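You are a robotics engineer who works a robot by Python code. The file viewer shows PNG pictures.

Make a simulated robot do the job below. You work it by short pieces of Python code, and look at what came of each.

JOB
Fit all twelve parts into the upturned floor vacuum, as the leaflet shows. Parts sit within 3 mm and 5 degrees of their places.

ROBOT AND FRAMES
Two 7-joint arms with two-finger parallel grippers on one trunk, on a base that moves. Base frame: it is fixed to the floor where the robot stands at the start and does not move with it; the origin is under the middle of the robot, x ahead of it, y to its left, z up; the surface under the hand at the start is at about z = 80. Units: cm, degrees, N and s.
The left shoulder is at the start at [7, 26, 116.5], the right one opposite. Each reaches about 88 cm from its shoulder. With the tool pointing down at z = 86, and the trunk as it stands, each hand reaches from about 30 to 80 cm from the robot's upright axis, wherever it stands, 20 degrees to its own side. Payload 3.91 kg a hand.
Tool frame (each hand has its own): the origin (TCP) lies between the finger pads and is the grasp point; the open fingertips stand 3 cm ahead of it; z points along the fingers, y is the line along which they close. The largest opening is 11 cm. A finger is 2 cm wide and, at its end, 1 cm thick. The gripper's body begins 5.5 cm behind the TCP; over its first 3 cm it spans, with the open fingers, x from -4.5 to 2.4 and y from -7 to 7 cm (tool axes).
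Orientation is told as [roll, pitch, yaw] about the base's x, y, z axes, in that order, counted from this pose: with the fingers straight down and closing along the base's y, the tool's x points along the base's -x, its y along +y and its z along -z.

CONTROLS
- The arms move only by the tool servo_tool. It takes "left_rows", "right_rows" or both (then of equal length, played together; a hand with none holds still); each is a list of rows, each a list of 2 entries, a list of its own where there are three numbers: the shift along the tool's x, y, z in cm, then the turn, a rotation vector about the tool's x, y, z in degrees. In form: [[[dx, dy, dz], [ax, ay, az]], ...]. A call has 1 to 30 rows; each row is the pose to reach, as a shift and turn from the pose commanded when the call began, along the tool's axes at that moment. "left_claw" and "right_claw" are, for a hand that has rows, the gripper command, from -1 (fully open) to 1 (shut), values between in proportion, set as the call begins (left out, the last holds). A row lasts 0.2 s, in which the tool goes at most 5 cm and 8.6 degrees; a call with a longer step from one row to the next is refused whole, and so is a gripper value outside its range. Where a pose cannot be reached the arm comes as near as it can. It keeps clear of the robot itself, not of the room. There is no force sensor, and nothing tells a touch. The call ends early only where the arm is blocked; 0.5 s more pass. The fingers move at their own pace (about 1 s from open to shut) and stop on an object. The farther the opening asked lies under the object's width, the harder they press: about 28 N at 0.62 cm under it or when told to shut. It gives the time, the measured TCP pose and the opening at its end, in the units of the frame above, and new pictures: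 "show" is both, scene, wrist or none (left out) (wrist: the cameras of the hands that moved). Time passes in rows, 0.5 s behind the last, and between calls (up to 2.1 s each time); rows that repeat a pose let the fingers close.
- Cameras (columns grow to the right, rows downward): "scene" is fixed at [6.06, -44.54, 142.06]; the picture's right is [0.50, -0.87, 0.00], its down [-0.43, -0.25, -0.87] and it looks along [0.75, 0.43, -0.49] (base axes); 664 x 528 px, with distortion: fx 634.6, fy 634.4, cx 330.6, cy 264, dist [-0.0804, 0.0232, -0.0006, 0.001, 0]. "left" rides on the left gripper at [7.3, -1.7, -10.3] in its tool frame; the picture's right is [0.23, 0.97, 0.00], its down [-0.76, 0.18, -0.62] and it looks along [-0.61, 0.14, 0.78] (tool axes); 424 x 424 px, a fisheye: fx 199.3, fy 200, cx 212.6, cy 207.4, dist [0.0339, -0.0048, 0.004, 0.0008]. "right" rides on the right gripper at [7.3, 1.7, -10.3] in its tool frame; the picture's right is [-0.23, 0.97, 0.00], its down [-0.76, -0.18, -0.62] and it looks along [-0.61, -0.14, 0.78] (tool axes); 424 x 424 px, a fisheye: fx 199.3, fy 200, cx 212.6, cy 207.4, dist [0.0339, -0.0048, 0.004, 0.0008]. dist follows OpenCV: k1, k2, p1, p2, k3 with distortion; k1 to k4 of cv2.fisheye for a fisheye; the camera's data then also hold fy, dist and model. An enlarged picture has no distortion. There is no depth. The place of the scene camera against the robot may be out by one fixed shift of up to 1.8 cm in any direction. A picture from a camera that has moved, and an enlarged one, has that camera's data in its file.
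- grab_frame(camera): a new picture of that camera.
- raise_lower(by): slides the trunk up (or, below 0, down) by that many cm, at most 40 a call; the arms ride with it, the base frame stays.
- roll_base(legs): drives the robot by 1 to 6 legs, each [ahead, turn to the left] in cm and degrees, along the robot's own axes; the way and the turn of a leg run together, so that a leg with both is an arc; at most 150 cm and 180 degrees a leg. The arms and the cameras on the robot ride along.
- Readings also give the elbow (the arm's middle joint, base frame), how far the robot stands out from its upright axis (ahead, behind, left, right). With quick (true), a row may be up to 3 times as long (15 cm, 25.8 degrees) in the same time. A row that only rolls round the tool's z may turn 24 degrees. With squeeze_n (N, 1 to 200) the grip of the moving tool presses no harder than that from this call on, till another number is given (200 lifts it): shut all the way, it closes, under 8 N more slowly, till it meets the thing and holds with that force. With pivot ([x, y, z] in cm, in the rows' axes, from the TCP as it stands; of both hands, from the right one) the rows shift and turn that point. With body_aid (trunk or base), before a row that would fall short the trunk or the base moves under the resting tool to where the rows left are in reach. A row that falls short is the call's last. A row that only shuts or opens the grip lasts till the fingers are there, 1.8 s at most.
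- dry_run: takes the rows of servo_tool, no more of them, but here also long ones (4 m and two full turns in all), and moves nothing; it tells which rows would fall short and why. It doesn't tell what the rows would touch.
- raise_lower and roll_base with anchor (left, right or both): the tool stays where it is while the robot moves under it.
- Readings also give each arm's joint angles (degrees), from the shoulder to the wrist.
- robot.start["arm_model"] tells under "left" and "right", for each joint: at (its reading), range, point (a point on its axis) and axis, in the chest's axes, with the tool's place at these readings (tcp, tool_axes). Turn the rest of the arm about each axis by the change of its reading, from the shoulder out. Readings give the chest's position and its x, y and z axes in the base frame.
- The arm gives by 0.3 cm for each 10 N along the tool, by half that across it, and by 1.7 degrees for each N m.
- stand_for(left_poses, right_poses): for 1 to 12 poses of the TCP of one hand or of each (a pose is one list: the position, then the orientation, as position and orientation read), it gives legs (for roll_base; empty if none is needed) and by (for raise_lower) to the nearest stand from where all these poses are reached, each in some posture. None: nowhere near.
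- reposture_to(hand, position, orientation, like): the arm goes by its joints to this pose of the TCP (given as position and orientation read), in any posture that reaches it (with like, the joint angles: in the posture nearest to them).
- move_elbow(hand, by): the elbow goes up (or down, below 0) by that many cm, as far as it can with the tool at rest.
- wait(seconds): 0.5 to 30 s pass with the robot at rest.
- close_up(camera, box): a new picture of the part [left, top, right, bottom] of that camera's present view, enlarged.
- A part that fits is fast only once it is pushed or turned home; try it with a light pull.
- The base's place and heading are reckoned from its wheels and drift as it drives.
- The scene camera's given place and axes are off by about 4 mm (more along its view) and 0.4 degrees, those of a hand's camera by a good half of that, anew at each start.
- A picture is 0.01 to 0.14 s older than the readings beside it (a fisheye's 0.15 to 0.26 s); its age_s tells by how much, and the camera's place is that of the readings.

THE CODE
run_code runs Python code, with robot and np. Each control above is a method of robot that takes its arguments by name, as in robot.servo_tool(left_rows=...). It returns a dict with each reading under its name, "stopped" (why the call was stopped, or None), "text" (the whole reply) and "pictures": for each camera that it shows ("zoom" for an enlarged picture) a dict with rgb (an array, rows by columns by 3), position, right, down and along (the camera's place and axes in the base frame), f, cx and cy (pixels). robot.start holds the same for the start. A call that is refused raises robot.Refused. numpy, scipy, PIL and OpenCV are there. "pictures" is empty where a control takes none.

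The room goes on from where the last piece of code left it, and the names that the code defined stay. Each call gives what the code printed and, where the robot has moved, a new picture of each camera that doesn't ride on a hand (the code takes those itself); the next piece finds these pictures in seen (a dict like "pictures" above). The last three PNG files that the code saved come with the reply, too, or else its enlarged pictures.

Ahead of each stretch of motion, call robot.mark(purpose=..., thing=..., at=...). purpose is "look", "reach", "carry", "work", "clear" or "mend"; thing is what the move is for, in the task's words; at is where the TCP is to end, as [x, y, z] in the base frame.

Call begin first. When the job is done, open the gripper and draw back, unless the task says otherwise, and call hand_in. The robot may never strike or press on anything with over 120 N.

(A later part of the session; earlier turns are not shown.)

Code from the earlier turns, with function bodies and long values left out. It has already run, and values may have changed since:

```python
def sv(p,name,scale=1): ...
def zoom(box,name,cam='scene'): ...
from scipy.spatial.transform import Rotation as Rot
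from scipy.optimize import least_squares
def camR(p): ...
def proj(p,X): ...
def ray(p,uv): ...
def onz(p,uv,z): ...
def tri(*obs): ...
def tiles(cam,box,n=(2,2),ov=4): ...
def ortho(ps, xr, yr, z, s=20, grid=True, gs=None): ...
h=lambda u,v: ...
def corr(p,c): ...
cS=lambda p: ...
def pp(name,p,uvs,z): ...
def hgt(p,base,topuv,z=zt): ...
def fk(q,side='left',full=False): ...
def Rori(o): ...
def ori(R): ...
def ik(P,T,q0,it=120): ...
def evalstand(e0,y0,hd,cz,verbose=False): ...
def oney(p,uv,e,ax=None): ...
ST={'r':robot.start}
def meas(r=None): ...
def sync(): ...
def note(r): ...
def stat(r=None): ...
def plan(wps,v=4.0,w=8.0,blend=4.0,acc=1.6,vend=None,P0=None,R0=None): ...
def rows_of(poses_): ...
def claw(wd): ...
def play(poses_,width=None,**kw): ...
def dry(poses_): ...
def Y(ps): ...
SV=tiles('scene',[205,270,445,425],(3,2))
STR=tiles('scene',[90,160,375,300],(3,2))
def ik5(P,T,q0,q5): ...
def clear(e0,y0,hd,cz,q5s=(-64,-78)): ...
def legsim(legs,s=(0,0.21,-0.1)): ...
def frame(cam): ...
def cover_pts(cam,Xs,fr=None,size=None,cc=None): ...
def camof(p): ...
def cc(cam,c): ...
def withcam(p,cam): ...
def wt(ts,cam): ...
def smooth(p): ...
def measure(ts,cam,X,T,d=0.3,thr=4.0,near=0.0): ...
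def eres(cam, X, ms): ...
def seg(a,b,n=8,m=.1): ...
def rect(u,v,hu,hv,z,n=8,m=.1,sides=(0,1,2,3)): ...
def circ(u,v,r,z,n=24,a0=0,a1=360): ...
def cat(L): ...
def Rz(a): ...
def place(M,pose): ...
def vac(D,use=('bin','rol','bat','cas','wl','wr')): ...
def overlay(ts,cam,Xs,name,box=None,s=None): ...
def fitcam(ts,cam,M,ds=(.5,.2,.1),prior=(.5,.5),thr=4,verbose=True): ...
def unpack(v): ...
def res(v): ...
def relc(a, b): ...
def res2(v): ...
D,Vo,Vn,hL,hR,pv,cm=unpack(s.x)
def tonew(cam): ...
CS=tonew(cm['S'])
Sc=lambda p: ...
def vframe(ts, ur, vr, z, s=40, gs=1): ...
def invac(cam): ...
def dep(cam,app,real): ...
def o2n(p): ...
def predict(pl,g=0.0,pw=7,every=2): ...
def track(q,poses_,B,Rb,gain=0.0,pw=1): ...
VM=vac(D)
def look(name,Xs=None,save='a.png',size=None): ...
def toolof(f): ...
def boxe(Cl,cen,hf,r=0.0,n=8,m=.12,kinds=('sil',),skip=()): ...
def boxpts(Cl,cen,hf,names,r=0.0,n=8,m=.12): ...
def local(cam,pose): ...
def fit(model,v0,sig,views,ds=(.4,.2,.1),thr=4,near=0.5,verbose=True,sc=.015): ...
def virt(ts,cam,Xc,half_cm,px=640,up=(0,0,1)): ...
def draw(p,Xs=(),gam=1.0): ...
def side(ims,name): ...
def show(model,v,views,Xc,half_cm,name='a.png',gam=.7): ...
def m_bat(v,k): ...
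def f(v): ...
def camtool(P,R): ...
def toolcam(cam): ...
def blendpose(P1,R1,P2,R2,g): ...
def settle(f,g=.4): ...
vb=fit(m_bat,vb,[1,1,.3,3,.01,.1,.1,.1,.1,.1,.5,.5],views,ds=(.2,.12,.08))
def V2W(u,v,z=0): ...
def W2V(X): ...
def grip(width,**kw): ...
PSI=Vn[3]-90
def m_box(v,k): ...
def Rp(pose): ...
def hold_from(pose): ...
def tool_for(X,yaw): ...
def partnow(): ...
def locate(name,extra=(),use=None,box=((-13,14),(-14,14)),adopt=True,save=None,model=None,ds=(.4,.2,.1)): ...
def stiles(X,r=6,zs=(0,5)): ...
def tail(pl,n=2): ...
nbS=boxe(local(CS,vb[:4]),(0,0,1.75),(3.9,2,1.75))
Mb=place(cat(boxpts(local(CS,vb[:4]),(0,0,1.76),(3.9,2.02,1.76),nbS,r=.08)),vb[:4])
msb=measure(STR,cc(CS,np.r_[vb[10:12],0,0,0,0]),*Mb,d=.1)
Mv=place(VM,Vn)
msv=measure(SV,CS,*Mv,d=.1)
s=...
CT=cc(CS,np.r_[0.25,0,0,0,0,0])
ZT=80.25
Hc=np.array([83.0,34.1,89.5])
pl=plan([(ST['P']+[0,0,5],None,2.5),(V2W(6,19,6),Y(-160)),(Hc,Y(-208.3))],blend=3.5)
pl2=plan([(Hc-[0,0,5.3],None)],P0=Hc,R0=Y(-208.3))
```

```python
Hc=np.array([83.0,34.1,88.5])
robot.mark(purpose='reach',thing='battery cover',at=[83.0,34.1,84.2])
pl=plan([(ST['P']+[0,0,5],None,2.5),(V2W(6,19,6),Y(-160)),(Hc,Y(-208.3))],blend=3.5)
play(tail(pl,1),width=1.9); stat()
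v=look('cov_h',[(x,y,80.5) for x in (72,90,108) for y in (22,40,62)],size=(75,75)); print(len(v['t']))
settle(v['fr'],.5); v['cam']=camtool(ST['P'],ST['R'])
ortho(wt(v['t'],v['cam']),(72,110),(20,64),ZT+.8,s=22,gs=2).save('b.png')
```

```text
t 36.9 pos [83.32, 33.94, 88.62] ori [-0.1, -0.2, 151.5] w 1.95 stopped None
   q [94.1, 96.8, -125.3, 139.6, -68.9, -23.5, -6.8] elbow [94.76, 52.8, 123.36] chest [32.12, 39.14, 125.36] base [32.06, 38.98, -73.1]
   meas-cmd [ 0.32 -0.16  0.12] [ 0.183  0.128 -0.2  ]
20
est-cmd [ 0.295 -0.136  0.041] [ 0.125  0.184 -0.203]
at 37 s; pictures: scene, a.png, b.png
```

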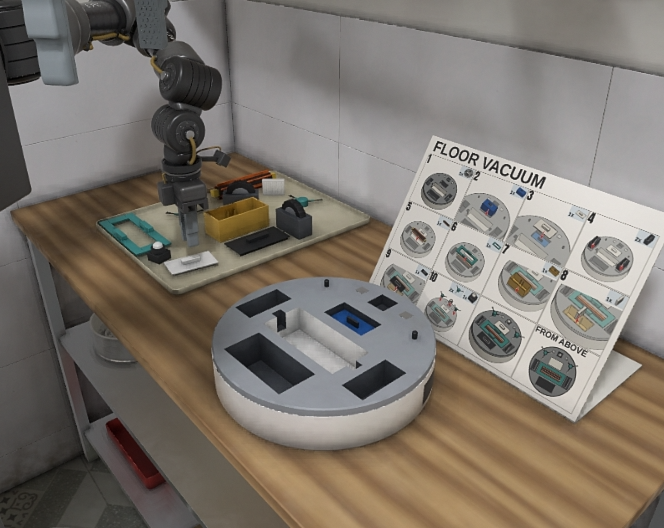

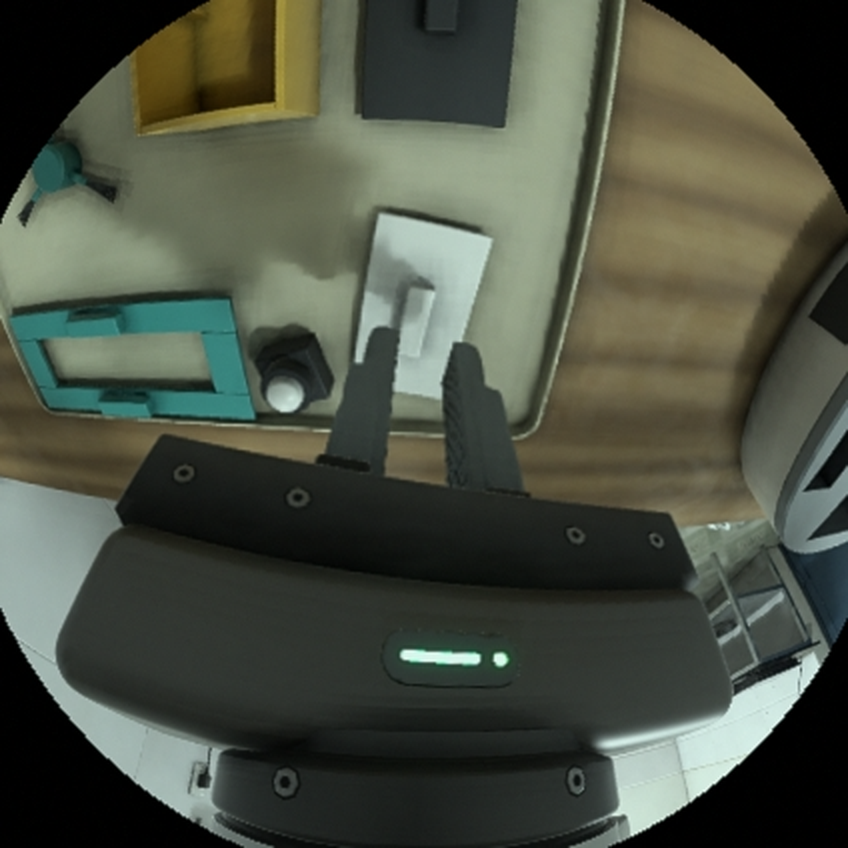

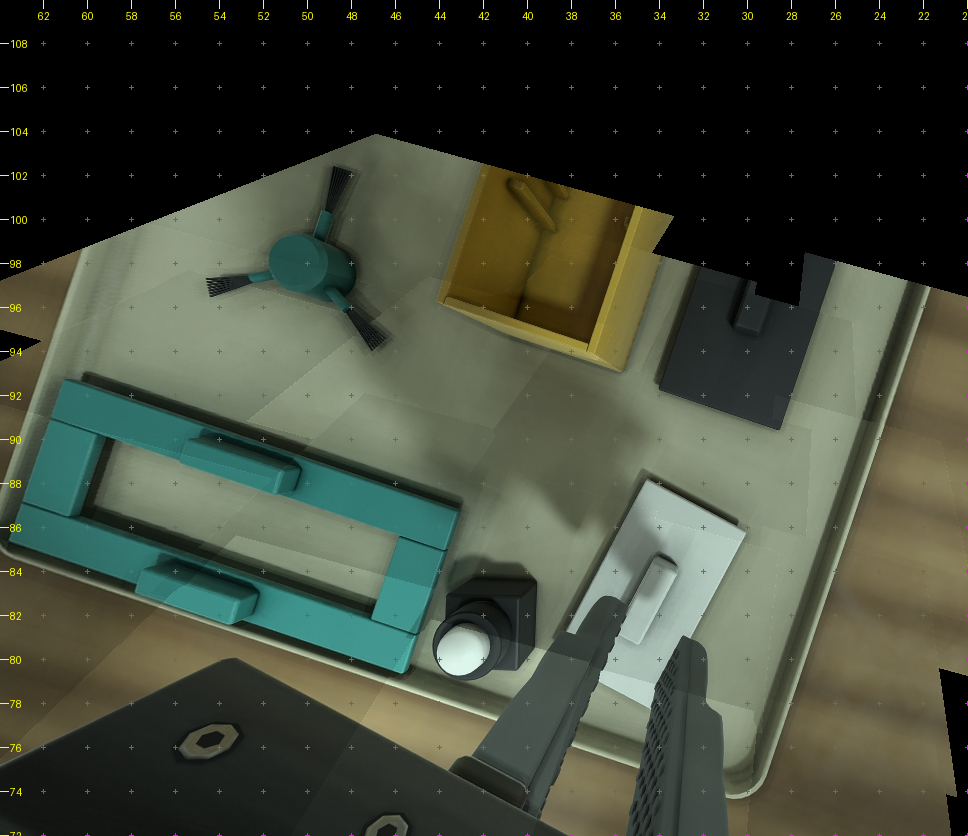

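```python
def multi(boxes_fn,cams,p0,dims0,kinds=('sil',),skip={},only={}):
    """model of a part made of boxes; v = pose(4 or 6)+dims+[scene offset 2]"""
    npz=len(p0); names={}
    for k in cams:
        Cl=local(cams[k],np.array(p0)); names[k]=[only.get((k,i)) if (k,i) in only else boxe(Cl,c,hf,kinds=kinds,skip=skip.get((k,i),())) for i,(c,hf,r,n) in enumerate(boxes_fn(np.array(dims0)))]
    nd=len(dims0)
    def model(v,k):
        cam=cams[k]
        if k=='S' and len(v)>npz+nd: cam=cc(cam,np.r_[v[npz+nd:npz+nd+2],0,0,0,0])
        Cl=local(cam,v[:npz]); L=[]
        for (c,hf,r,n),nm in zip(boxes_fn(v[npz:npz+nd]),names[k]): L+=boxpts(Cl,c,hf,nm,r=r,n=n,m=.1 if n>5 else .2)
        return (cam,)+place(cat(L),v[:npz])
    model.names=names
    return model
def cover_boxes(d):  # hx,hy,ztop,thick,handle hx,hy,h
    return [((0,0,d[2]-d[3]/2),(d[0],d[1],d[3]/2),.05,10),((0,0,d[2]+d[6]/2),(d[4],d[5],d[6]/2),.1,5)]
cams={'L':v['cam'],'S':CT}; views={'L':v['t'],'S':STR}
p0=[83.0,34.3,ZT,-28.5]; d0=[4.55,2.55,.7,.2,1.8,.5,.8]
m=multi(cover_boxes,cams,p0,d0,skip={('L',0):('+x+y','+x-y','-x+y','-x-y'),('S',0):('+x+y','+x-y','-x+y','-x-y')})
vc_=fit(m,[*p0,*d0,0,0],[1,1,.05,3,.3,.3,.3,.1,.3,.2,.3,.4,.4],views,ds=(.35,.2,.12,.08),thr=3)
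show(m,vc_,views,vc_[:3]+[0,0,1],6,gam=1)
```

```text
L n 60 / 70 inl 58 med 0.004
S n 64 / 70 inl 62 med 0.004
v [ 82.965  34.483  80.253 -27.868   4.584   2.588   0.808   0.26    1.781   0.598   0.875  -0.342   0.003]
sd [0.01  0.005 0.049 0.073 0.005 0.006 0.056 0.011 0.005 0.005 0.021 0.009 0.025]
at 37 s; pictures: a.png
```

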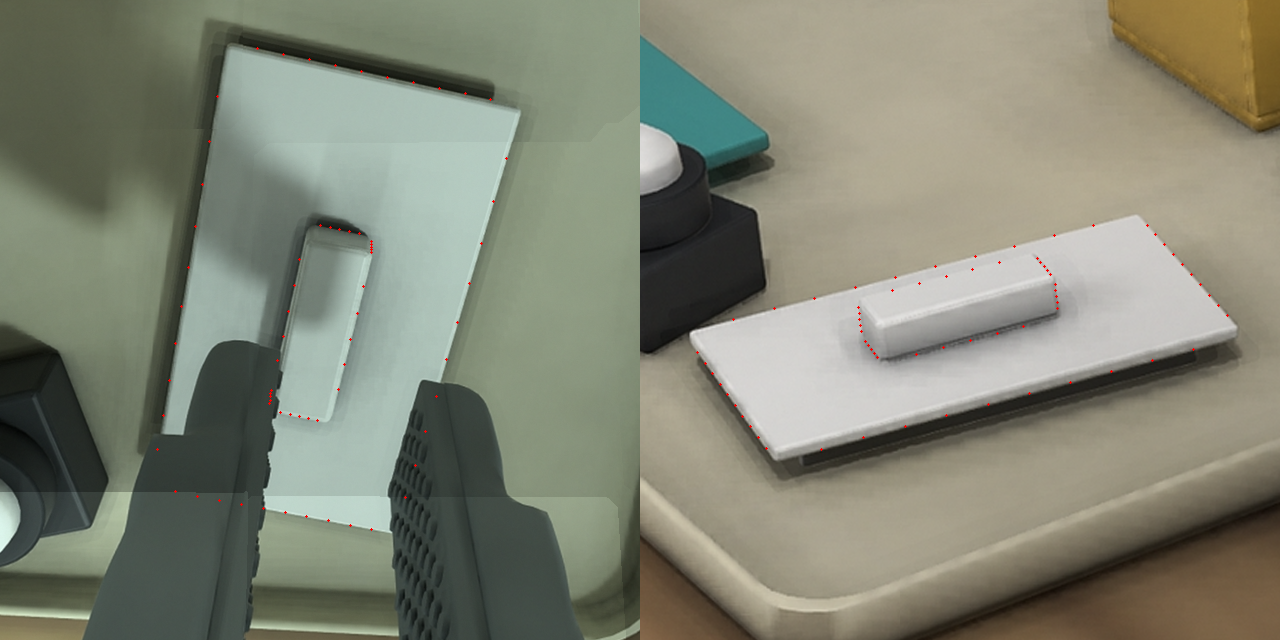

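```python
TIP=3.25
G=np.array([vc_[0],vc_[1],vc_[2]+vc_[6]+TIP+.08]); ps=vc_[3]-180
robot.mark(purpose='reach',thing='battery cover',at=G.tolist())
play(plan([(G,Y(ps))],v=1.8),width=2.4); stat()
grip(0); stat()
hold_from(np.r_[vc_[:3],ps])   # part origin: underside of its lip
H,Rh=tool_for(V2W(D[6],0,0.5),PSI)
robot.mark(purpose='carry',thing='battery cover',at=(H-[0,0,1.05]).tolist())
pl=plan([(G+[0,0,6],None,3),(V2W(7,20,6.8),Y(-165)),(H+[0,0,1.8],Rh),(H,None,1.0)],blend=4)
predict(pl,every=0); dry(pl)
play(tail(pl)); stat()
v=locate('cov_p',box=((-13,14),(-8,14)),use=('bin','rol','cas','wl','wr'))
sT=stiles(V2W(D[6],0),6,(0,3)); cams={'L':v['cam'],'S':CS}; views={'L':v['t'],'S':sT}
dc=vc_[4:11]
VERT=('+x+y','+x-y','-x+y','-x-y')
m=multi(cover_boxes,cams,partnow(),dc,skip={('L',0):VERT,('S',0):VERT},only={('L',1):[],('S',1):[]})
vp=fit(m,[*partnow(),*dc],[.5,.5,.5,1,.5,.5,.02,.02,.001,.02,.01,.01,.01],views,ds=(.25,.12,.08),thr=3)
print('in vac',W2V(vp[:3]),'yaw',vp[3]-PSI,'in tool',ST['R'].T@(vp[:3]-ST['P']))
show(m,vp,views,vp[:3]+[0,0,1],6,gam=1)
```

```text
t 38.1 pos [83.15, 34.27, 84.36] ori [-0.1, -0.2, 152.0] w 2.34 stopped None
   q [88.2, 92.8, -132.9, 134.0, -54.7, -29.0, -13.1] elbow [95.13, 50.5, 123.51] chest [32.12, 39.18, 125.36] base [32.06, 38.99, -73.1]
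   meas-cmd [ 0.185 -0.213 -0.031] [ 0.182  0.13  -0.132]
t 38.9 pos [83.16, 34.28, 84.35] ori [-0.1, -0.2, 152.0] w 1.06 stopped None
   q [88.2, 92.9, -132.9, 134.0, -54.6, -29.0, -13.2] elbow [95.13, 50.5, 123.51] chest [32.11, 39.17, 125.36] base [32.06, 38.99, -73.1]
   meas-cmd [ 0.195 -0.203 -0.041] [ 0.182  0.13  -0.132]
9 [81.  9. 94.] [  98.   57. -114.  119.  -73.   -4.   72.] elb ex 81.1 z 127.5 clr 11.3 e 0.00
17 [75. -5. 92.] [  92.   34. -109.   91.  -72.    2.  113.] elb ex 77.6 z 125.5 clr 14.8 e 0.00
18 rows: every row is in reach
t 43.0 pos [75.25, -5.38, 91.71] ori [-0.2, -0.2, -107.2] w 1.06 stopped None
   q [93.0, 34.0, -111.3, 91.0, -70.1, 2.2, 112.8] elbow [86.3, 13.68, 126.44] chest [32.12, 39.17, 125.4] base [32.06, 38.99, -73.1]
   meas-cmd [ 0.187 -0.013 -0.019] [-0.132  0.25  -0.18 ]
n 115 of 160 med 0.0032 c [ 0.09  -0.047 -0.053  0.056  0.182  0.061]
vision-cmd [0.053 0.056 0.02 ] [-0.043  0.184 -0.065]
L n 30 / 40 inl 29 med 0.002
S n 33 / 40 inl 33 med 0.002
v [  75.101   -5.319   87.734 -107.149    0.099   -0.041    4.575    2.59     0.808    0.264    1.781    0.598    0.875]
sd [0.004 0.004 0.007 0.08  0.175 0.073 0.006 0.004 0.001 0.014 0.01  0.01  0.01 ]
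in vac [5.641 0.058 0.643] yaw -0.1285584339931063 in tool [-0.005 -0.001  4.015]
at 43 s; pictures: scene, a.png
```

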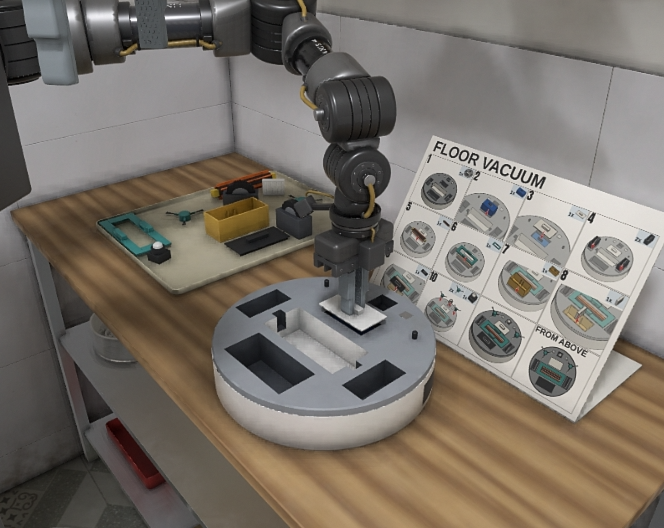

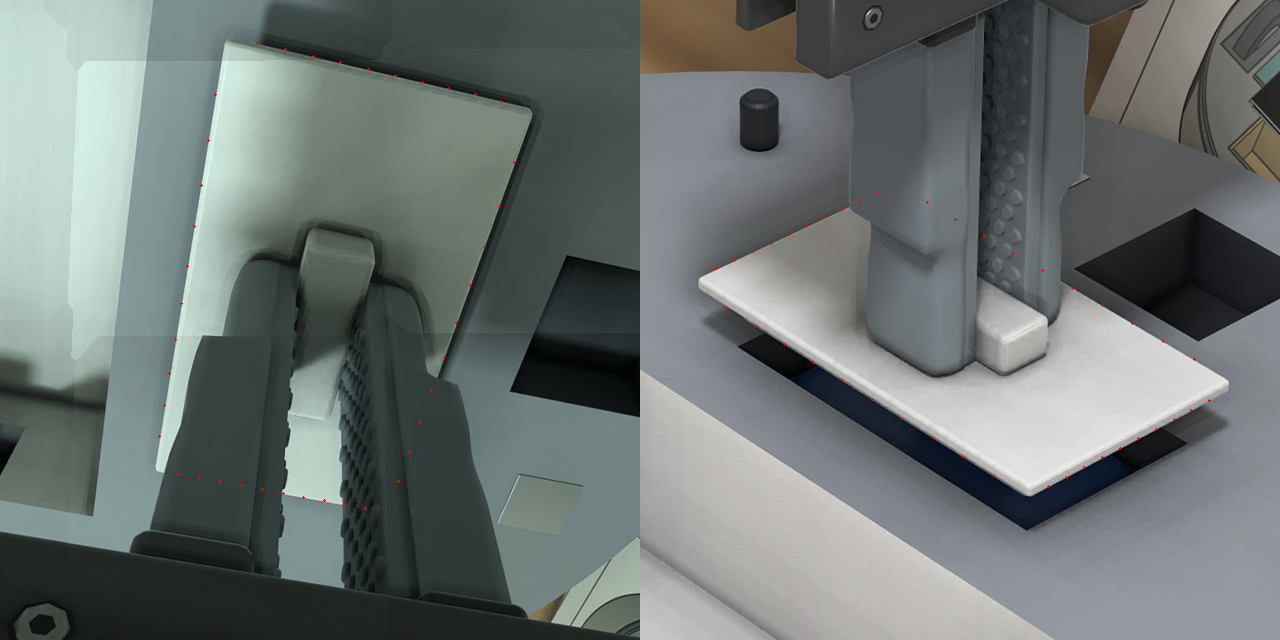

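```python
hold_from(vp)
def press_plan(X,yaw,z_seat,over,z_entry=None,vfast=1.2,keep=.5):
    """line the held part up over X, lower it to z_seat (vacuum frame), press 'over' beyond"""
    z0=W2V(partnow()[:3])[2]; z1=z0-.35*(z0-(z_entry if z_entry is not None else 0))
    R=blendpose(*tool_for(X,yaw),ST['P'],ST['R'],0)[1]
    at=lambda z: np.r_[X[:2],Vn[2]+z]-R@ST['hp']
    ze=(z_entry if z_entry is not None else 0)
    w=[(at(z1),R,.35),(at(max(ze-.4,z_seat+.05)),None,.45)]
    if z_seat<ze-1.2: w.append((at(z_seat+.35),None,vfast))
    w.append((at(z_seat-over),None,.4))
    return plan(w,blend=.05)
def check(name,box=((-13,14),(-8,14)),use=None,model=None,ds=(.9,.4,.2,.1)):
    v=locate(name,box=box,use=use,adopt=False,model=model,ds=ds)
    Pv,Rv=v['tool']; print('part by hand',W2V(Pv+Rv@ST['hp']),'cmd',W2V(partnow()[:3])); return v
pl=press_plan(V2W(D[6],0),PSI,-.545,.6); print(len(pl))
robot.mark(purpose='work',thing='battery cover',at=(pl[-1][0]+[0,0,.6]).tolist())
play(tail(pl)); stat()
U2=('bin','rol','cas','wl','wr')
v=check('cov_in',use=U2)
sT1=stiles(V2W(D[6],0),6,(0,3))
side([draw(virt(v['t'],v['cam'],V2W(D[6],0,0),6),[],gam=1),draw(virt(sT1,CS,V2W(D[6],0,0),6),[],gam=1)],'b.png')
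```

```text
5
t 44.5 pos [75.04, -5.51, 90.57] ori [0.0, -0.2, -107.2] w 1.06 stopped None
   q [91.5, 33.5, -111.5, 89.6, -69.2, 1.4, 112.1] elbow [86.23, 13.64, 125.53] chest [32.0, 39.22, 125.49] base [32.06, 38.99, -73.1]
   meas-cmd [-0.043 -0.146  0.609] [-0.216 -0.208 -0.243]
n 112 of 160 med 0.0048 c [-0.076  0.304 -0.517  0.353 -0.138 -0.213]
vision-cmd [-0.038  0.022  0.642] [-0.369 -0.216 -0.079]
part by hand [ 5.598 -0.01  -0.503] cmd [ 5.619  0.    -1.145]
at 45 s; pictures: scene, b.png
```

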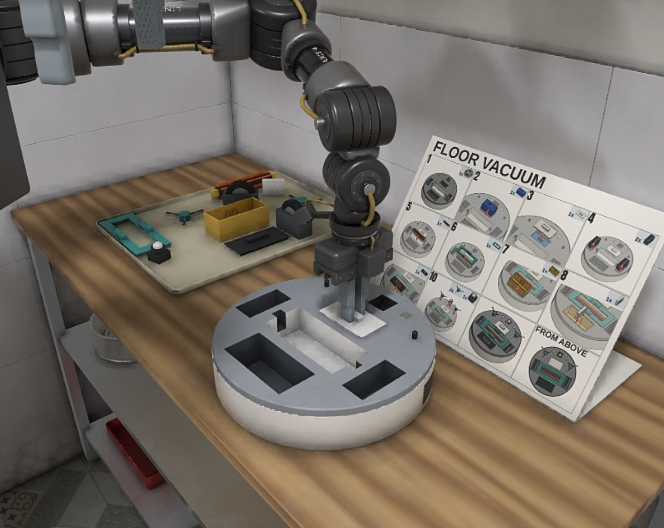

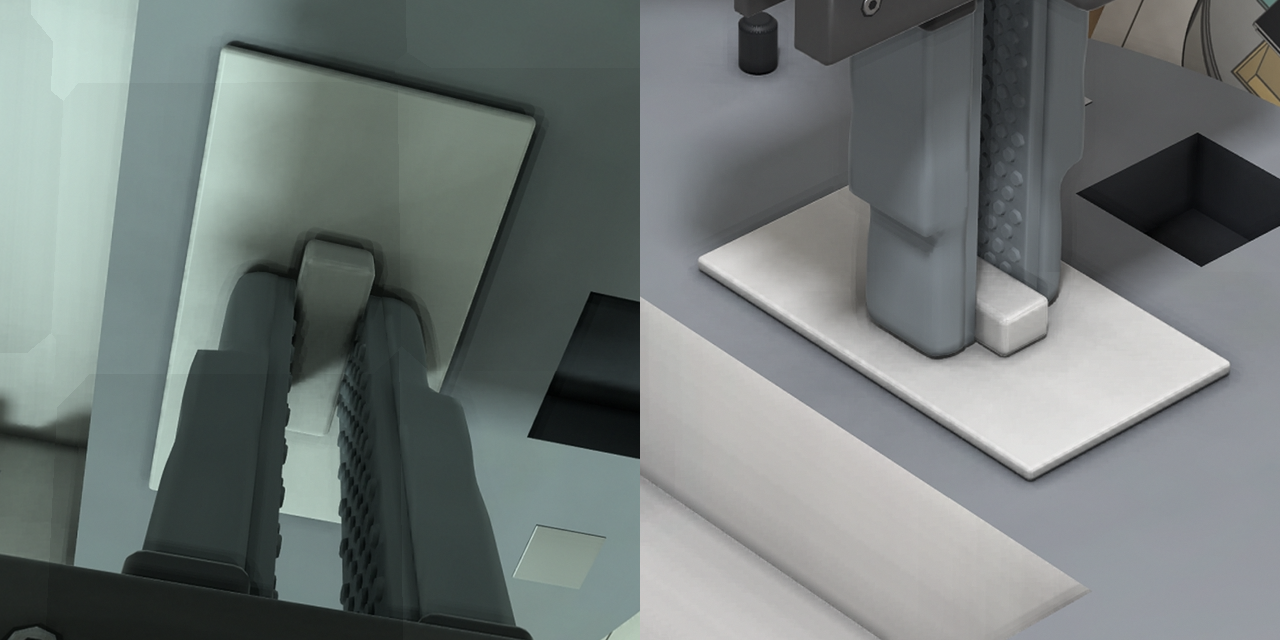

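```python
play(tail(plan([(ST['P']+[0,0,.642+.22],None)],v=.6))); stat()
v=check('cov_pull',use=U2)
sT2=stiles(V2W(D[6],0),6,(0,3))
side([draw(virt(sT1,CS,V2W(D[6],0,0),6),[],gam=1),draw(virt(sT2,CS,V2W(D[6],0,0),6),[],gam=1)],'b.png')
```

```text
t 45.4 pos [75.07, -5.49, 90.58] ori [-0.1, -0.2, -107.2] w 1.06 stopped None
   q [92.0, 33.6, -112.1, 90.2, -68.9, 1.6, 112.6] elbow [86.37, 13.61, 125.54] chest [32.15, 39.18, 125.49] base [32.06, 38.99, -73.1]
   meas-cmd [-0.013 -0.126 -0.243] [-0.186 -0.112 -0.243]
n 111 of 160 med 0.0041 c [-0.025 -0.202  0.146  0.23  -0.083 -0.199]
vision-cmd [-0.005  0.027 -0.209] [-0.243 -0.172 -0.103]
part by hand [ 5.622  0.012 -0.492] cmd [ 5.619  0.    -0.283]
at 45 s; pictures: scene, b.png
```

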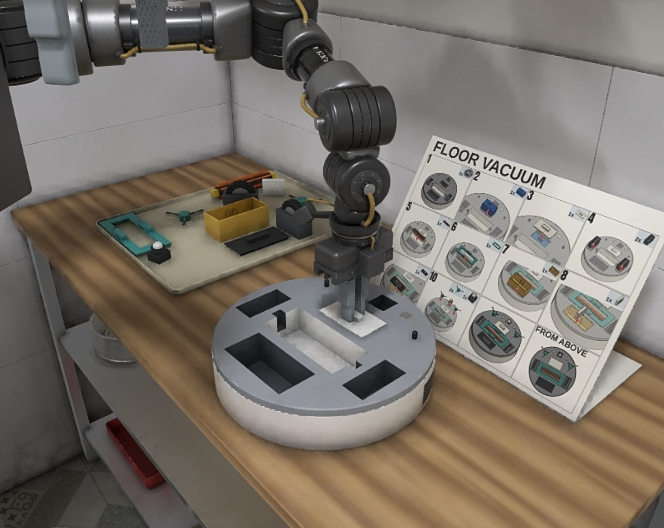

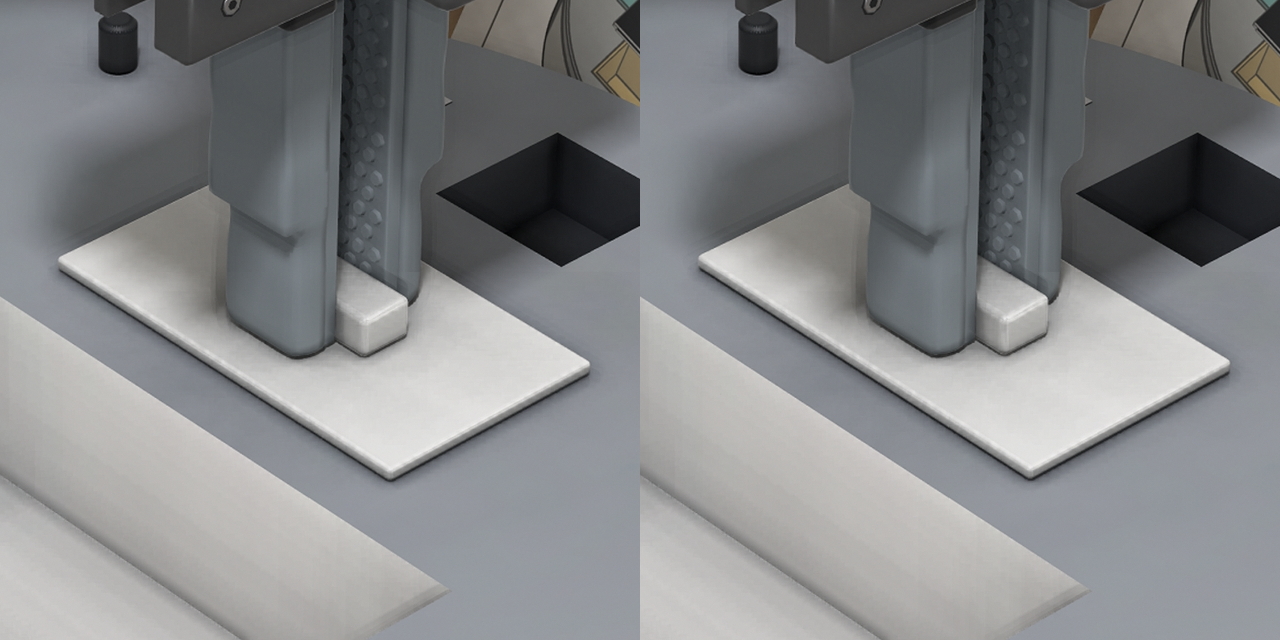

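```python
robot.mark(purpose='clear',thing='battery cover',at=(ST['P']+[0,0,3]).tolist())
grip(3.4)
Hw=np.array([105.9,26.1,92.5])
robot.mark(purpose='reach',thing='wheel',at=[105.9,26.1,88.2])
pl=plan([(ST['P']+[0,0,3.3],None,2.5),(V2W(14,18,6.8),None),(Hw,Y(-108.1))],blend=4)
predict(pl,every=0); dry(pl)
play(tail(pl,1)); stat()
v=look('w1_h',[(x,y,z) for x in (92,106,122) for y in (16,32,50) for z in (80.5,85)],size=(75,75)); print(len(v['t']))
settle(v['fr'],.5); v['cam']=camtool(ST['P'],ST['R'])
side([draw(virt(v['t'],v['cam'],[105.9,26.1,84],6),gam=.6),draw(virt(STR,CS,[105.9,26.1,83.5],6),gam=.6)],'b.png')
```

```text
4 [84.  4. 94.] [  98.   53. -114.  105.  -72.    1.  107.] elb ex 80.9 z 127.8 clr 11.1 e 0.00
13 [106.  26.  92.] [ 104.   88. -119.   88.  -75.    1.   55.] elb ex 76.5 z 125.1 clr 15.8 e 0.00
14 rows: every row is in reach
t 49.7 pos [106.07, 25.83, 92.25] ori [-0.2, -0.2, -108.5] w 3.42 stopped None
   q [99.2, 87.3, -114.8, 87.4, -74.4, 1.4, 55.0] elbow [96.62, 46.35, 125.09] chest [32.15, 39.16, 125.7] base [32.06, 38.99, -73.1]
   meas-cmd [ 0.17 -0.27 -0.25] [-0.127  0.253 -0.4  ]
20
est-cmd [ 0.138 -0.258 -0.243] [-0.065  0.256 -0.337]
at 50 s; pictures: scene, a.png, b.png
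```

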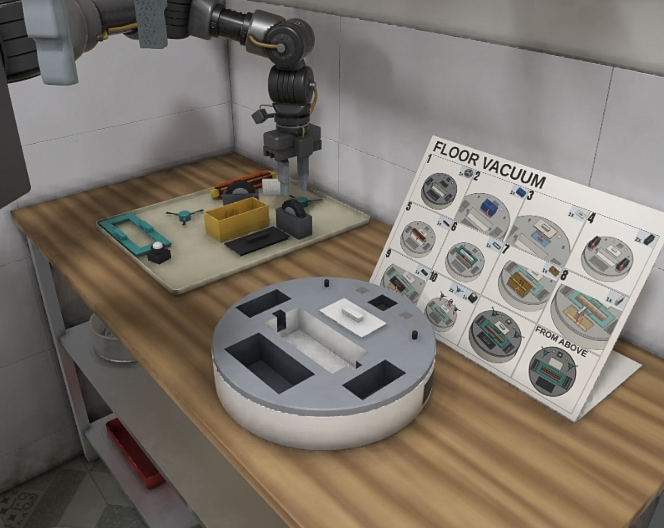

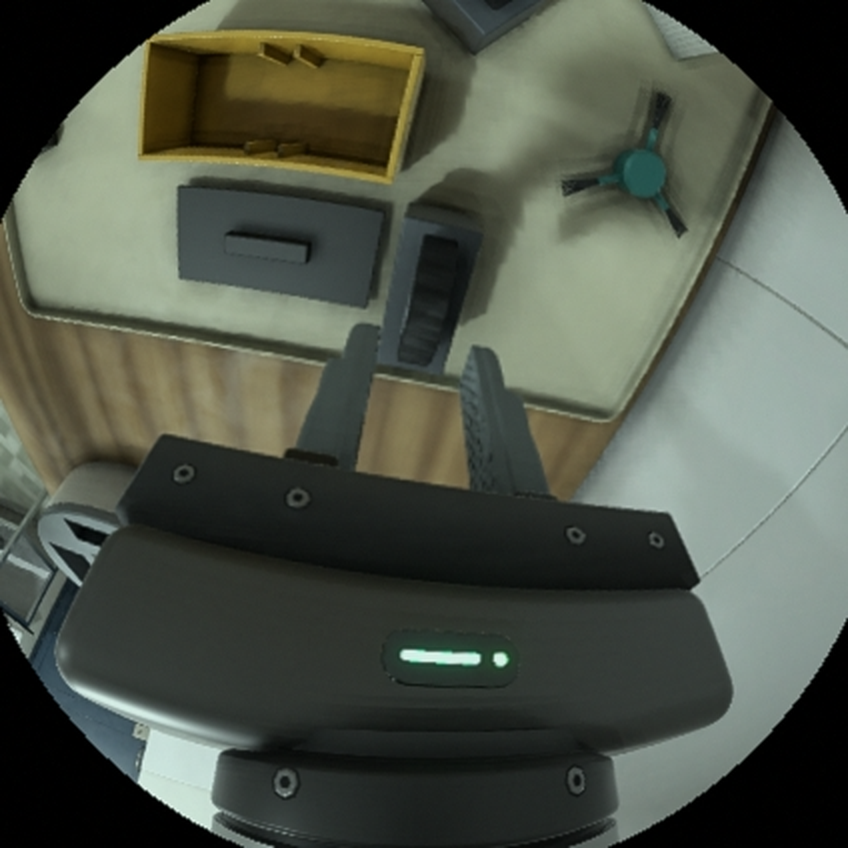

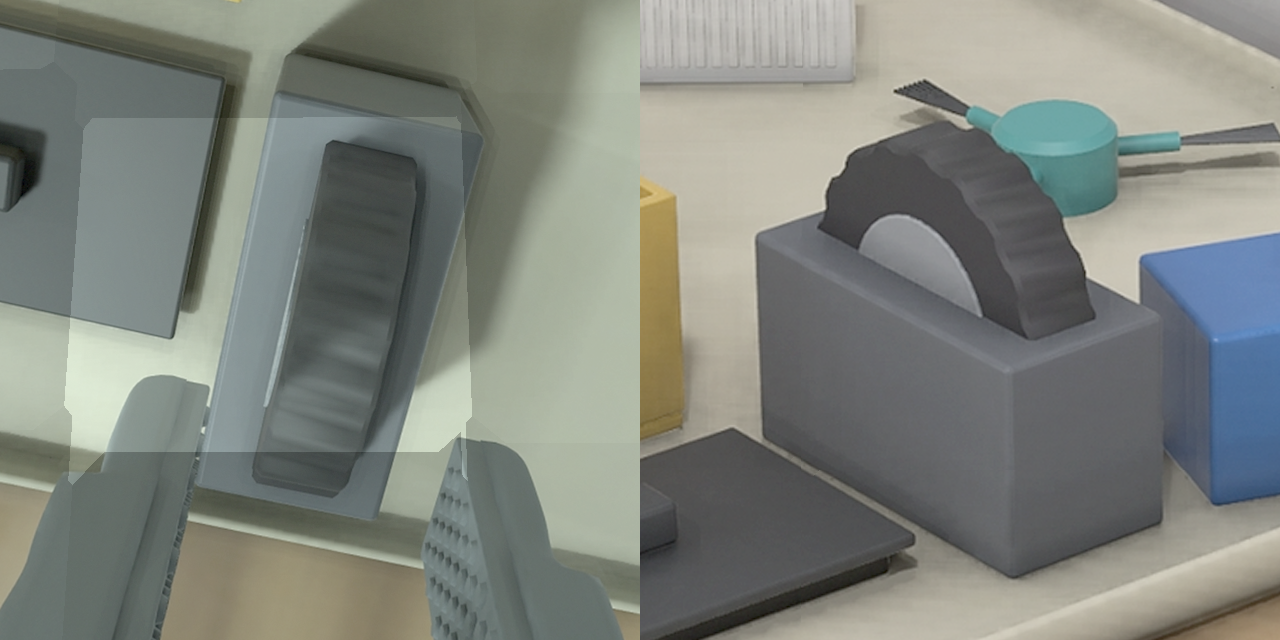

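```python
BIAS=np.array([0.12,-0.12,-0.03])
def settle(f,g=.5):
    Pm,Rm=blendpose(*meas(),*toolof(f),.5); Pm=Pm-BIAS
    print('est-cmd',Pm-ST['P'],np.degrees(Rot.from_matrix(Rm@ST['R'].T).as_rotvec()))
    ST['P'],ST['R']=blendpose(ST['P'],ST['R'],Pm,Rm,g)
def wheel_boxes(d): return [((0,0,d[2]/2),(d[0],d[1],d[2]/2),.1,12)]
cams={'L':v['cam'],'S':CS}; views={'L':v['t'],'S':STR}
p0=[105.9,26.1,ZT,-108.1]; d0=[3.9,1.8,4.3]
m=multi(wheel_boxes,cams,p0,d0)
vw=fit(m,[*p0,*d0,0,0],[1,1,.1,3,.2,.2,.3,.4,.4],views,ds=(.4,.25,.12,.08),thr=3)
show(m,vw,views,vw[:3]+[0,0,3.5],6,gam=.6)
def partview(ts,cam,pose,ur,vr,z,s=60,gs=1,axis='z'):
    R=Rp(pose)
    if axis=='y': R=R@np.array([[0,1,0],[0,0,1],[1,0,0]])   # picture up = part z, left = part x
    if axis=='x': R=R@np.array([[0,0,-1],[0,1,0],[1,0,0]])
    c2=(R.T@(cam[0]-pose[:3]),cam[1]@R)
    return ortho(wt(ts,c2),ur,vr,z,s=s,gs=gs)
side([partview(STR,m(vw,'S')[0],vw[:4],(0,8),(-5,5),-.9,axis='y'),partview(v['t'],v['cam'],vw[:4],(-5,5),(-3,3),6.5)],'b.png')
```

```text
L n 72 / 72 inl 72 med 0.004
S n 51 / 72 inl 51 med 0.003
v [ 106.099   26.258   80.272 -108.012    3.934    1.823    4.363    0.044   -0.25 ]
sd [0.004 0.01  0.023 0.068 0.006 0.004 0.009 0.008 0.025]
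at 50 s; pictures: a.png, b.png
```

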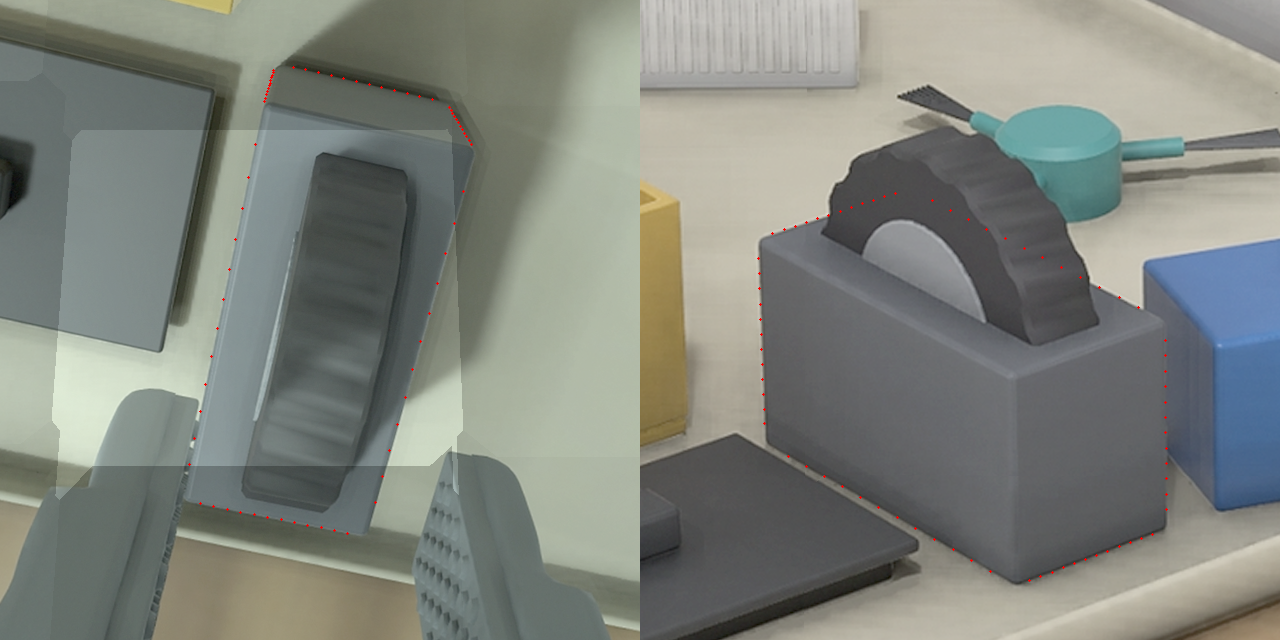

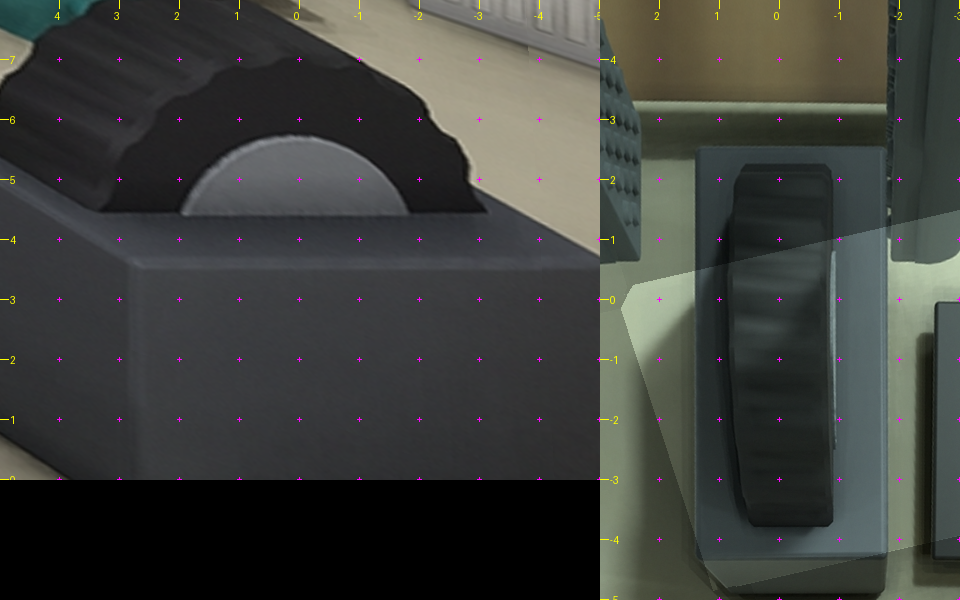

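```python
TIP=3.2
vw=fit(m,[*vw[:4],3.9,1.8,4.33,*vw[7:]],[1,1,.3,3,.005,.005,.1,.4,.4],views,ds=(.15,.08),thr=3)
dw=vw[4:7].copy()
G=np.array([vw[0],vw[1],vw[2]+vw[6]+TIP+.45]); ps=vw[3]
robot.mark(purpose='reach',thing='wheel',at=G.tolist())
play(plan([(G,Y(ps))],v=1.8)); stat()
grip(0); stat()
hold_from(vw[:4])
PSW=Vn[3]-180
XW=V2W(D[12],-D[13],0.6); H,Rh=tool_for(XW,PSW)
robot.mark(purpose='carry',thing='wheel',at=(H-[0,0,5.1]).tolist())
zc=V2W(0,0,2.2)[2]+ST['hp'][2]; print('carry z',zc)
pl=plan([(np.r_[G[:2]+[-1,0],zc-1],None,3),(np.r_[V2W(8,18)[:2],zc],Y(-140)),(np.r_[H[:2],zc],Rh),(H,None,1.0)],blend=4)
predict(pl,every=3); dry(pl)
```

```text
L n 72 / 72 inl 72 med 0.006
S n 51 / 72 inl 47 med 0.005
v [ 106.106   26.299   80.361 -107.875    3.908    1.808    4.385    0.024   -0.354]
sd [0.003 0.008 0.02  0.065 0.004 0.003 0.008 0.007 0.021]
t 50.9 pos [106.2, 26.3, 88.49] ori [-0.1, -0.1, -107.9] w 3.42 stopped None
   q [93.3, 85.7, -117.6, 85.5, -65.8, 2.3, 55.5] elbow [96.76, 45.55, 124.37] chest [32.16, 39.17, 125.7] base [32.06, 38.99, -73.1]
   meas-cmd [0.094 0.001 0.094] [-0.064  0.126 -0.025]
t 52.3 pos [106.09, 26.27, 88.5] ori [0.0, 0.1, -107.8] w 1.65 stopped None
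   q [93.2, 85.9, -117.4, 85.9, -65.9, 1.8, 55.8] elbow [96.44, 45.51, 124.32] chest [32.18, 39.17, 125.7] base [32.06, 38.99, -73.1]
   meas-cmd [-0.016 -0.029  0.104] [ 0.095 -0.031  0.075]
carry z 97.3259152657131
0 [106.  26.  89.] [  95.   86. -116.   87.  -68.    1.   56.] elb ex 77.0 z 124.7 clr 15.8 e 0.00
3 [102.  24.  96.] [ 120.   88. -127.   98.  -83.    0.   61.] elb ex 76.6 z 126.1 clr 15.0 e 0.00
6 [93. 18. 97.] [ 116.   77. -128.  115.  -77.    0.   73.] elb ex 79.2 z 129.0 clr 11.1 e 0.00
9 [83. 11. 97.] [ 111.   60. -125.  121.  -70.    1.   81.] elb ex 80.8 z 131.8 clr 7.9 e 0.00
12 [76.  2. 97.] [ 107.   41. -122.  111.  -66.    5.   70.] elb ex 79.0 z 133.0 clr 8.5 e 0.00
15 [69. -8. 97.] [ 105.   24. -121.   93.  -64.   12.   50.] elb ex 74.0 z 133.1 clr 13.0 e 0.00
18 [ 64. -15.  97.] [ 102.   10. -124.   75.  -62.   20.   32.] elb ex 68.3 z 132.0 clr 18.7 e 0.00
19 [ 64. -15.  96.] [ 101.   10. -124.   75.  -62.   19.   32.] elb ex 68.3 z 131.5 clr 18.9 e 0.00
20 rows: every row is in reach
at 52 s; pictures: scene
```

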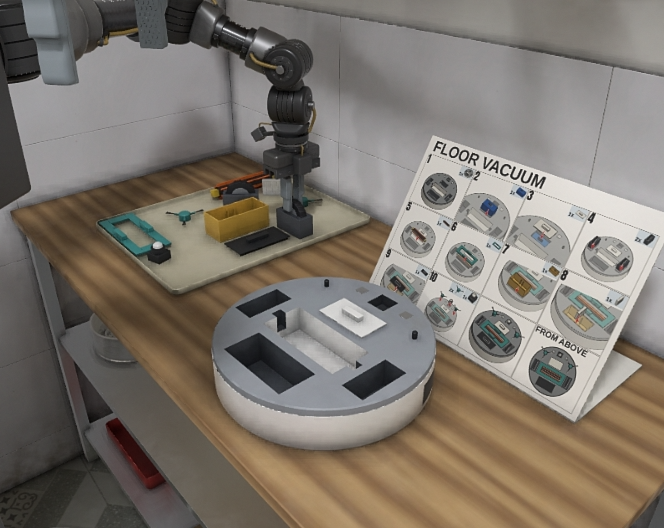

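```python
hz=ST['hp'][2]
def vp3(u,w,z): return V2W(u,w,z+hz)
pl=plan([(G+[0,0,3.5],None,2.5),(vp3(4,22,1.0),Y(-135)),(vp3(-1.8,8,1.4),Y(-165)),(H+[0,0,.8],Rh),(H,None,0.8)],blend=4)
predict(pl,every=2); dry(pl)
def bottoms(pl):
    print([tuple(W2V(p+r@ST['hp']).round(1).tolist()) for p,r in pl])
bottoms(pl)
```

```text
0 [106.  26.  89.] [  95.   86. -117.   87.  -68.    2.   56.] elb ex 77.0 z 124.7 clr 15.8 e 0.00
2 [102.  25.  93.] [  99.   88. -113.   97.  -75.   -1.   60.] elb ex 76.7 z 125.2 clr 15.7 e 0.00
4 [95. 22. 94.] [  99.   85. -112.  112.  -78.   -4.   70.] elb ex 77.6 z 125.6 clr 14.8 e 0.00
6 [88. 19. 95.] [ 100.   78. -112.  124.  -79.   -5.   82.] elb ex 79.2 z 126.4 clr 13.2 e 0.00
8 [81. 16. 96.] [  99.   67. -111.  132.  -79.   -5.   92.] elb ex 80.9 z 127.5 clr 11.4 e 0.00
10 [76. 11. 96.] [  98.   54. -109.  130.  -77.   -4.   90.] elb ex 81.1 z 128.4 clr 10.6 e 0.00
12 [71.  5. 96.] [  98.   42. -108.  122.  -76.   -2.   79.] elb ex 79.4 z 128.8 clr 11.1 e 0.00
14 [68. -2. 97.] [  97.   32. -107.  107.  -75.    2.   62.] elb ex 76.9 z 129.1 clr 12.6 e 0.00
16 [66. -9. 97.] [  97.   21. -109.   88.  -74.    7.   42.] elb ex 73.2 z 129.3 clr 15.4 e 0.00
18 [ 65. -15.  96.] [  97.   13. -112.   72.  -72.   13.   27.] elb ex 69.4 z 129.2 clr 18.8 e 0.00
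19 [ 64. -15.  96.] [  96.   12. -113.   72.  -72.   13.   26.] elb ex 69.3 z 128.7 clr 19.1 e 0.00
20 rows: every row is in reach
[(26.0, 39.4, -5.7), (25.5, 39.0, -3.4), (22.7, 36.8, -2.6), (19.8, 34.4, -2.0), (16.8, 32.1, -1.5), (13.8, 29.8, -0.9), (10.9, 27.4, -0.3), (7.9, 25.1, 0.3), (5.1, 22.5, 0.8), (3.0, 19.4, 1.1), (1.5, 15.9, 1.2), (-0.0, 12.3, 1.3), (-1.2, 8.7, 1.4), (-1.8, 5.0, 1.4), (-1.8, 1.1, 1.4), (-1.8, -2.7, 1.4), (-1.8, -6.5, 1.4), (-1.8, -9.9, 1.4), (-1.8, -11.9, 1.3), (-1.8, -12.0, 0.6)]
at 52 s; pictures: scene
```

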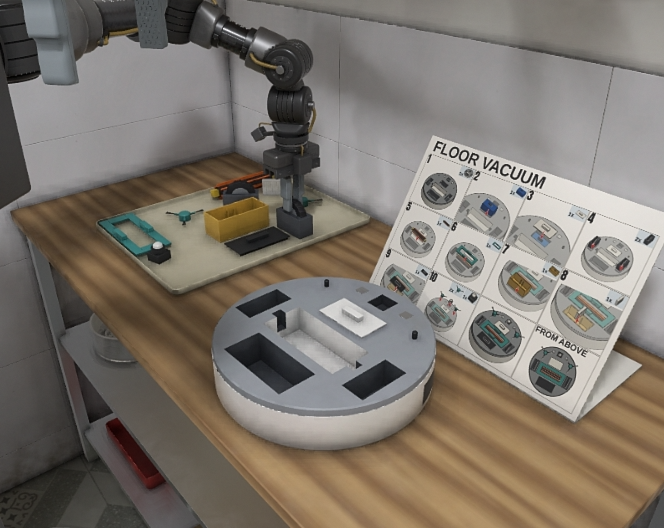

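```python
play(tail(pl)); stat()
v=locate('w1_p',box=((-13,14),(-14,14)),use=('bin','rol','cas','wl'))
sT=stiles(XW,6,(-1,6)); cams={'L':v['cam'],'S':CS}; views={'L':v['t'],'S':sT}
m=multi(wheel_boxes,cams,partnow(),dw)
vp=fit(m,[*partnow(),*dw],[.5,.5,.5,1,.7,.7,.02,.02,.05],views,ds=(.25,.12,.08),thr=3)
print('in vac',W2V(vp[:3]),'target',D[12],-D[13],'yaw',(vp[3]-PSW+180)%360-180,'in tool',ST['R'].T@(vp[:3]-ST['P']))
side([draw(virt(views[k],cams[k],vp[:3]+[0,0,2],7),[m(vp,k)[1],place(VM,Vn)[0]],.6) for k in views],'a.png')
```

```text
t 56.8 pos [64.54, -14.93, 95.81] ori [-0.1, 0.4, 163.1] w 1.65 stopped None
   q [99.7, 11.0, -119.5, 73.0, -66.3, 16.7, 29.3] elbow [74.29, 5.23, 130.14] chest [32.24, 39.1, 125.44] base [32.06, 38.99, -73.1]
   meas-cmd [ 0.042 -0.273  0.084] [-0.021 -0.412  0.121]
n 109 of 128 med 0.0027 c [ 0.289  0.135 -0.134 -0.417 -0.05   0.194]
vision-cmd [ 0.032 -0.302  0.132] [ 0.052 -0.422  0.183]
L n 37 / 72 inl 35 med 0.003
S n 16 / 72 inl 14 med 0.002
v [ 64.617 -14.999  87.625 163.121   0.919   0.423   3.908   1.817   4.439]
sd [0.02  0.016 0.015 0.097 0.22  0.188 0.02  0.005 0.027]
in vac [ -1.551 -12.268   0.534] target -1.7638152005415304 -11.974887079154088 yaw 0.1413628596695844 in tool [0.038 0.038 8.233]
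at 57 s; pictures: scene, a.png
```

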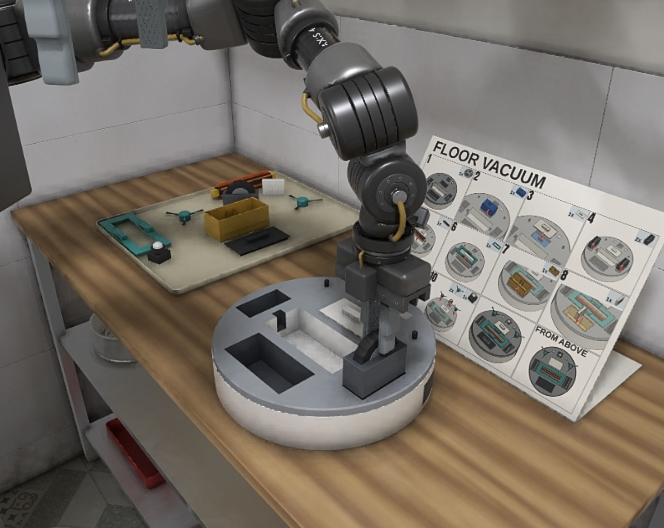

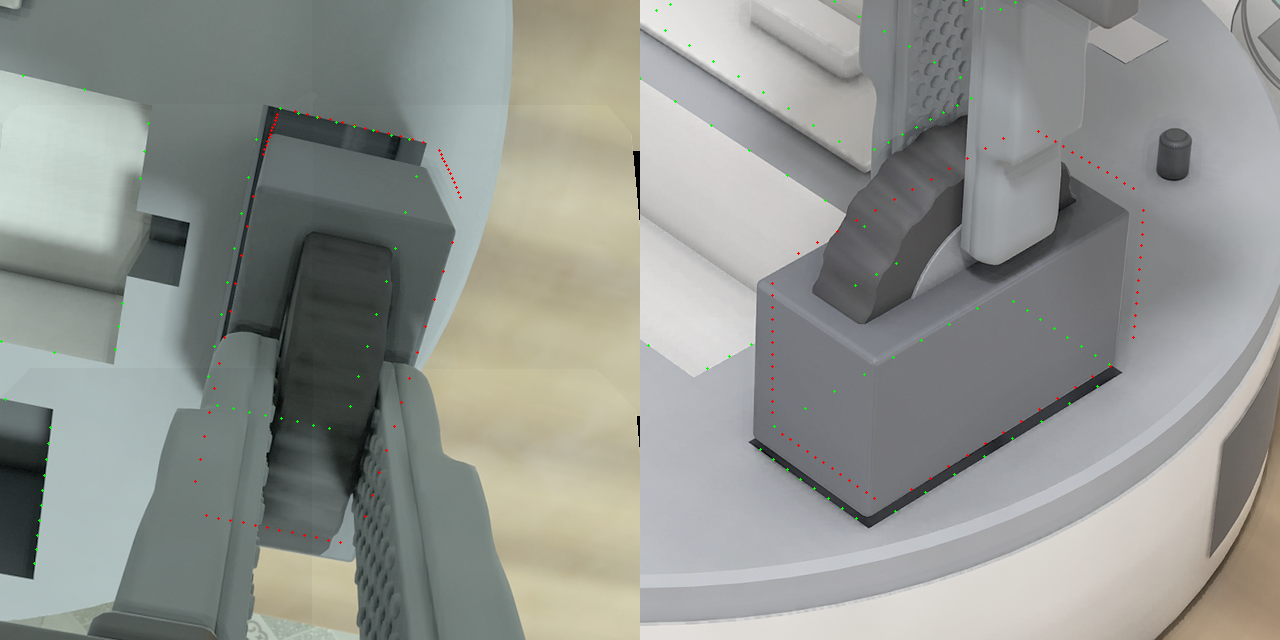

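```python
def score(m,v,views,thr=3):
    n=0
    for k in views:
        cam,X,T=m(v,k); ms=measure(views[k],cam,X,T,d=.06,thr=thr); n+=(np.abs(eres(cam,X,ms))<.03).sum() if len(ms[0]) else 0
    return n
def msfit(m,v0,sig,views,offs,ds=(.25,.12,.08),thr=3):
    best=None
    for o in offs:
        v1=np.array(v0,float); v1[:3]+=o
        v1=fit(m,v1,sig,views,ds=ds,thr=thr,verbose=False); s=score(m,v1,views,thr)
        if best is None or s>best[0]: best=(s,v1)
    return fit(m,best[1],sig,views,ds=ds[-1:],thr=thr)
offs=[Rz(Vn[3])@np.array([a,b,c]) for a in (0,-.3,-.6) for b in (0,.3) for c in (0,-.3)]
vp=msfit(m,[*partnow(),*dw],[.5,.5,.5,1,1.5,1.5,.02,.02,.05],views,offs)
print('in vac',W2V(vp[:3]),'target',D[12],-D[13],'yaw',(vp[3]-PSW+180)%360-180,'in tool',ST['R'].T@(vp[:3]-ST['P']),ori(ST['R']))
side([draw(virt(views[k],cams[k],vp[:3]+[0,0,2],7),[m(vp,k)[1],place(VM,Vn)[0]],.6) for k in views],'a.png')
```

```text
L n 58 / 72 inl 54 med 0.005
S n 57 / 72 inl 57 med 0.005
v [ 64.098 -14.779  87.588 163.701  -0.366  -0.17    3.901   1.821   4.375]
sd [0.009 0.007 0.009 0.103 0.139 0.169 0.006 0.003 0.013]
in vac [ -2.111 -12.209   0.497] target -1.7638152005415304 -11.974887079154088 yaw 0.7212022568651264 in tool [-0.522 -0.023  8.267] [ -0.173   0.389 163.162]
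at 57 s; pictures: a.png
```

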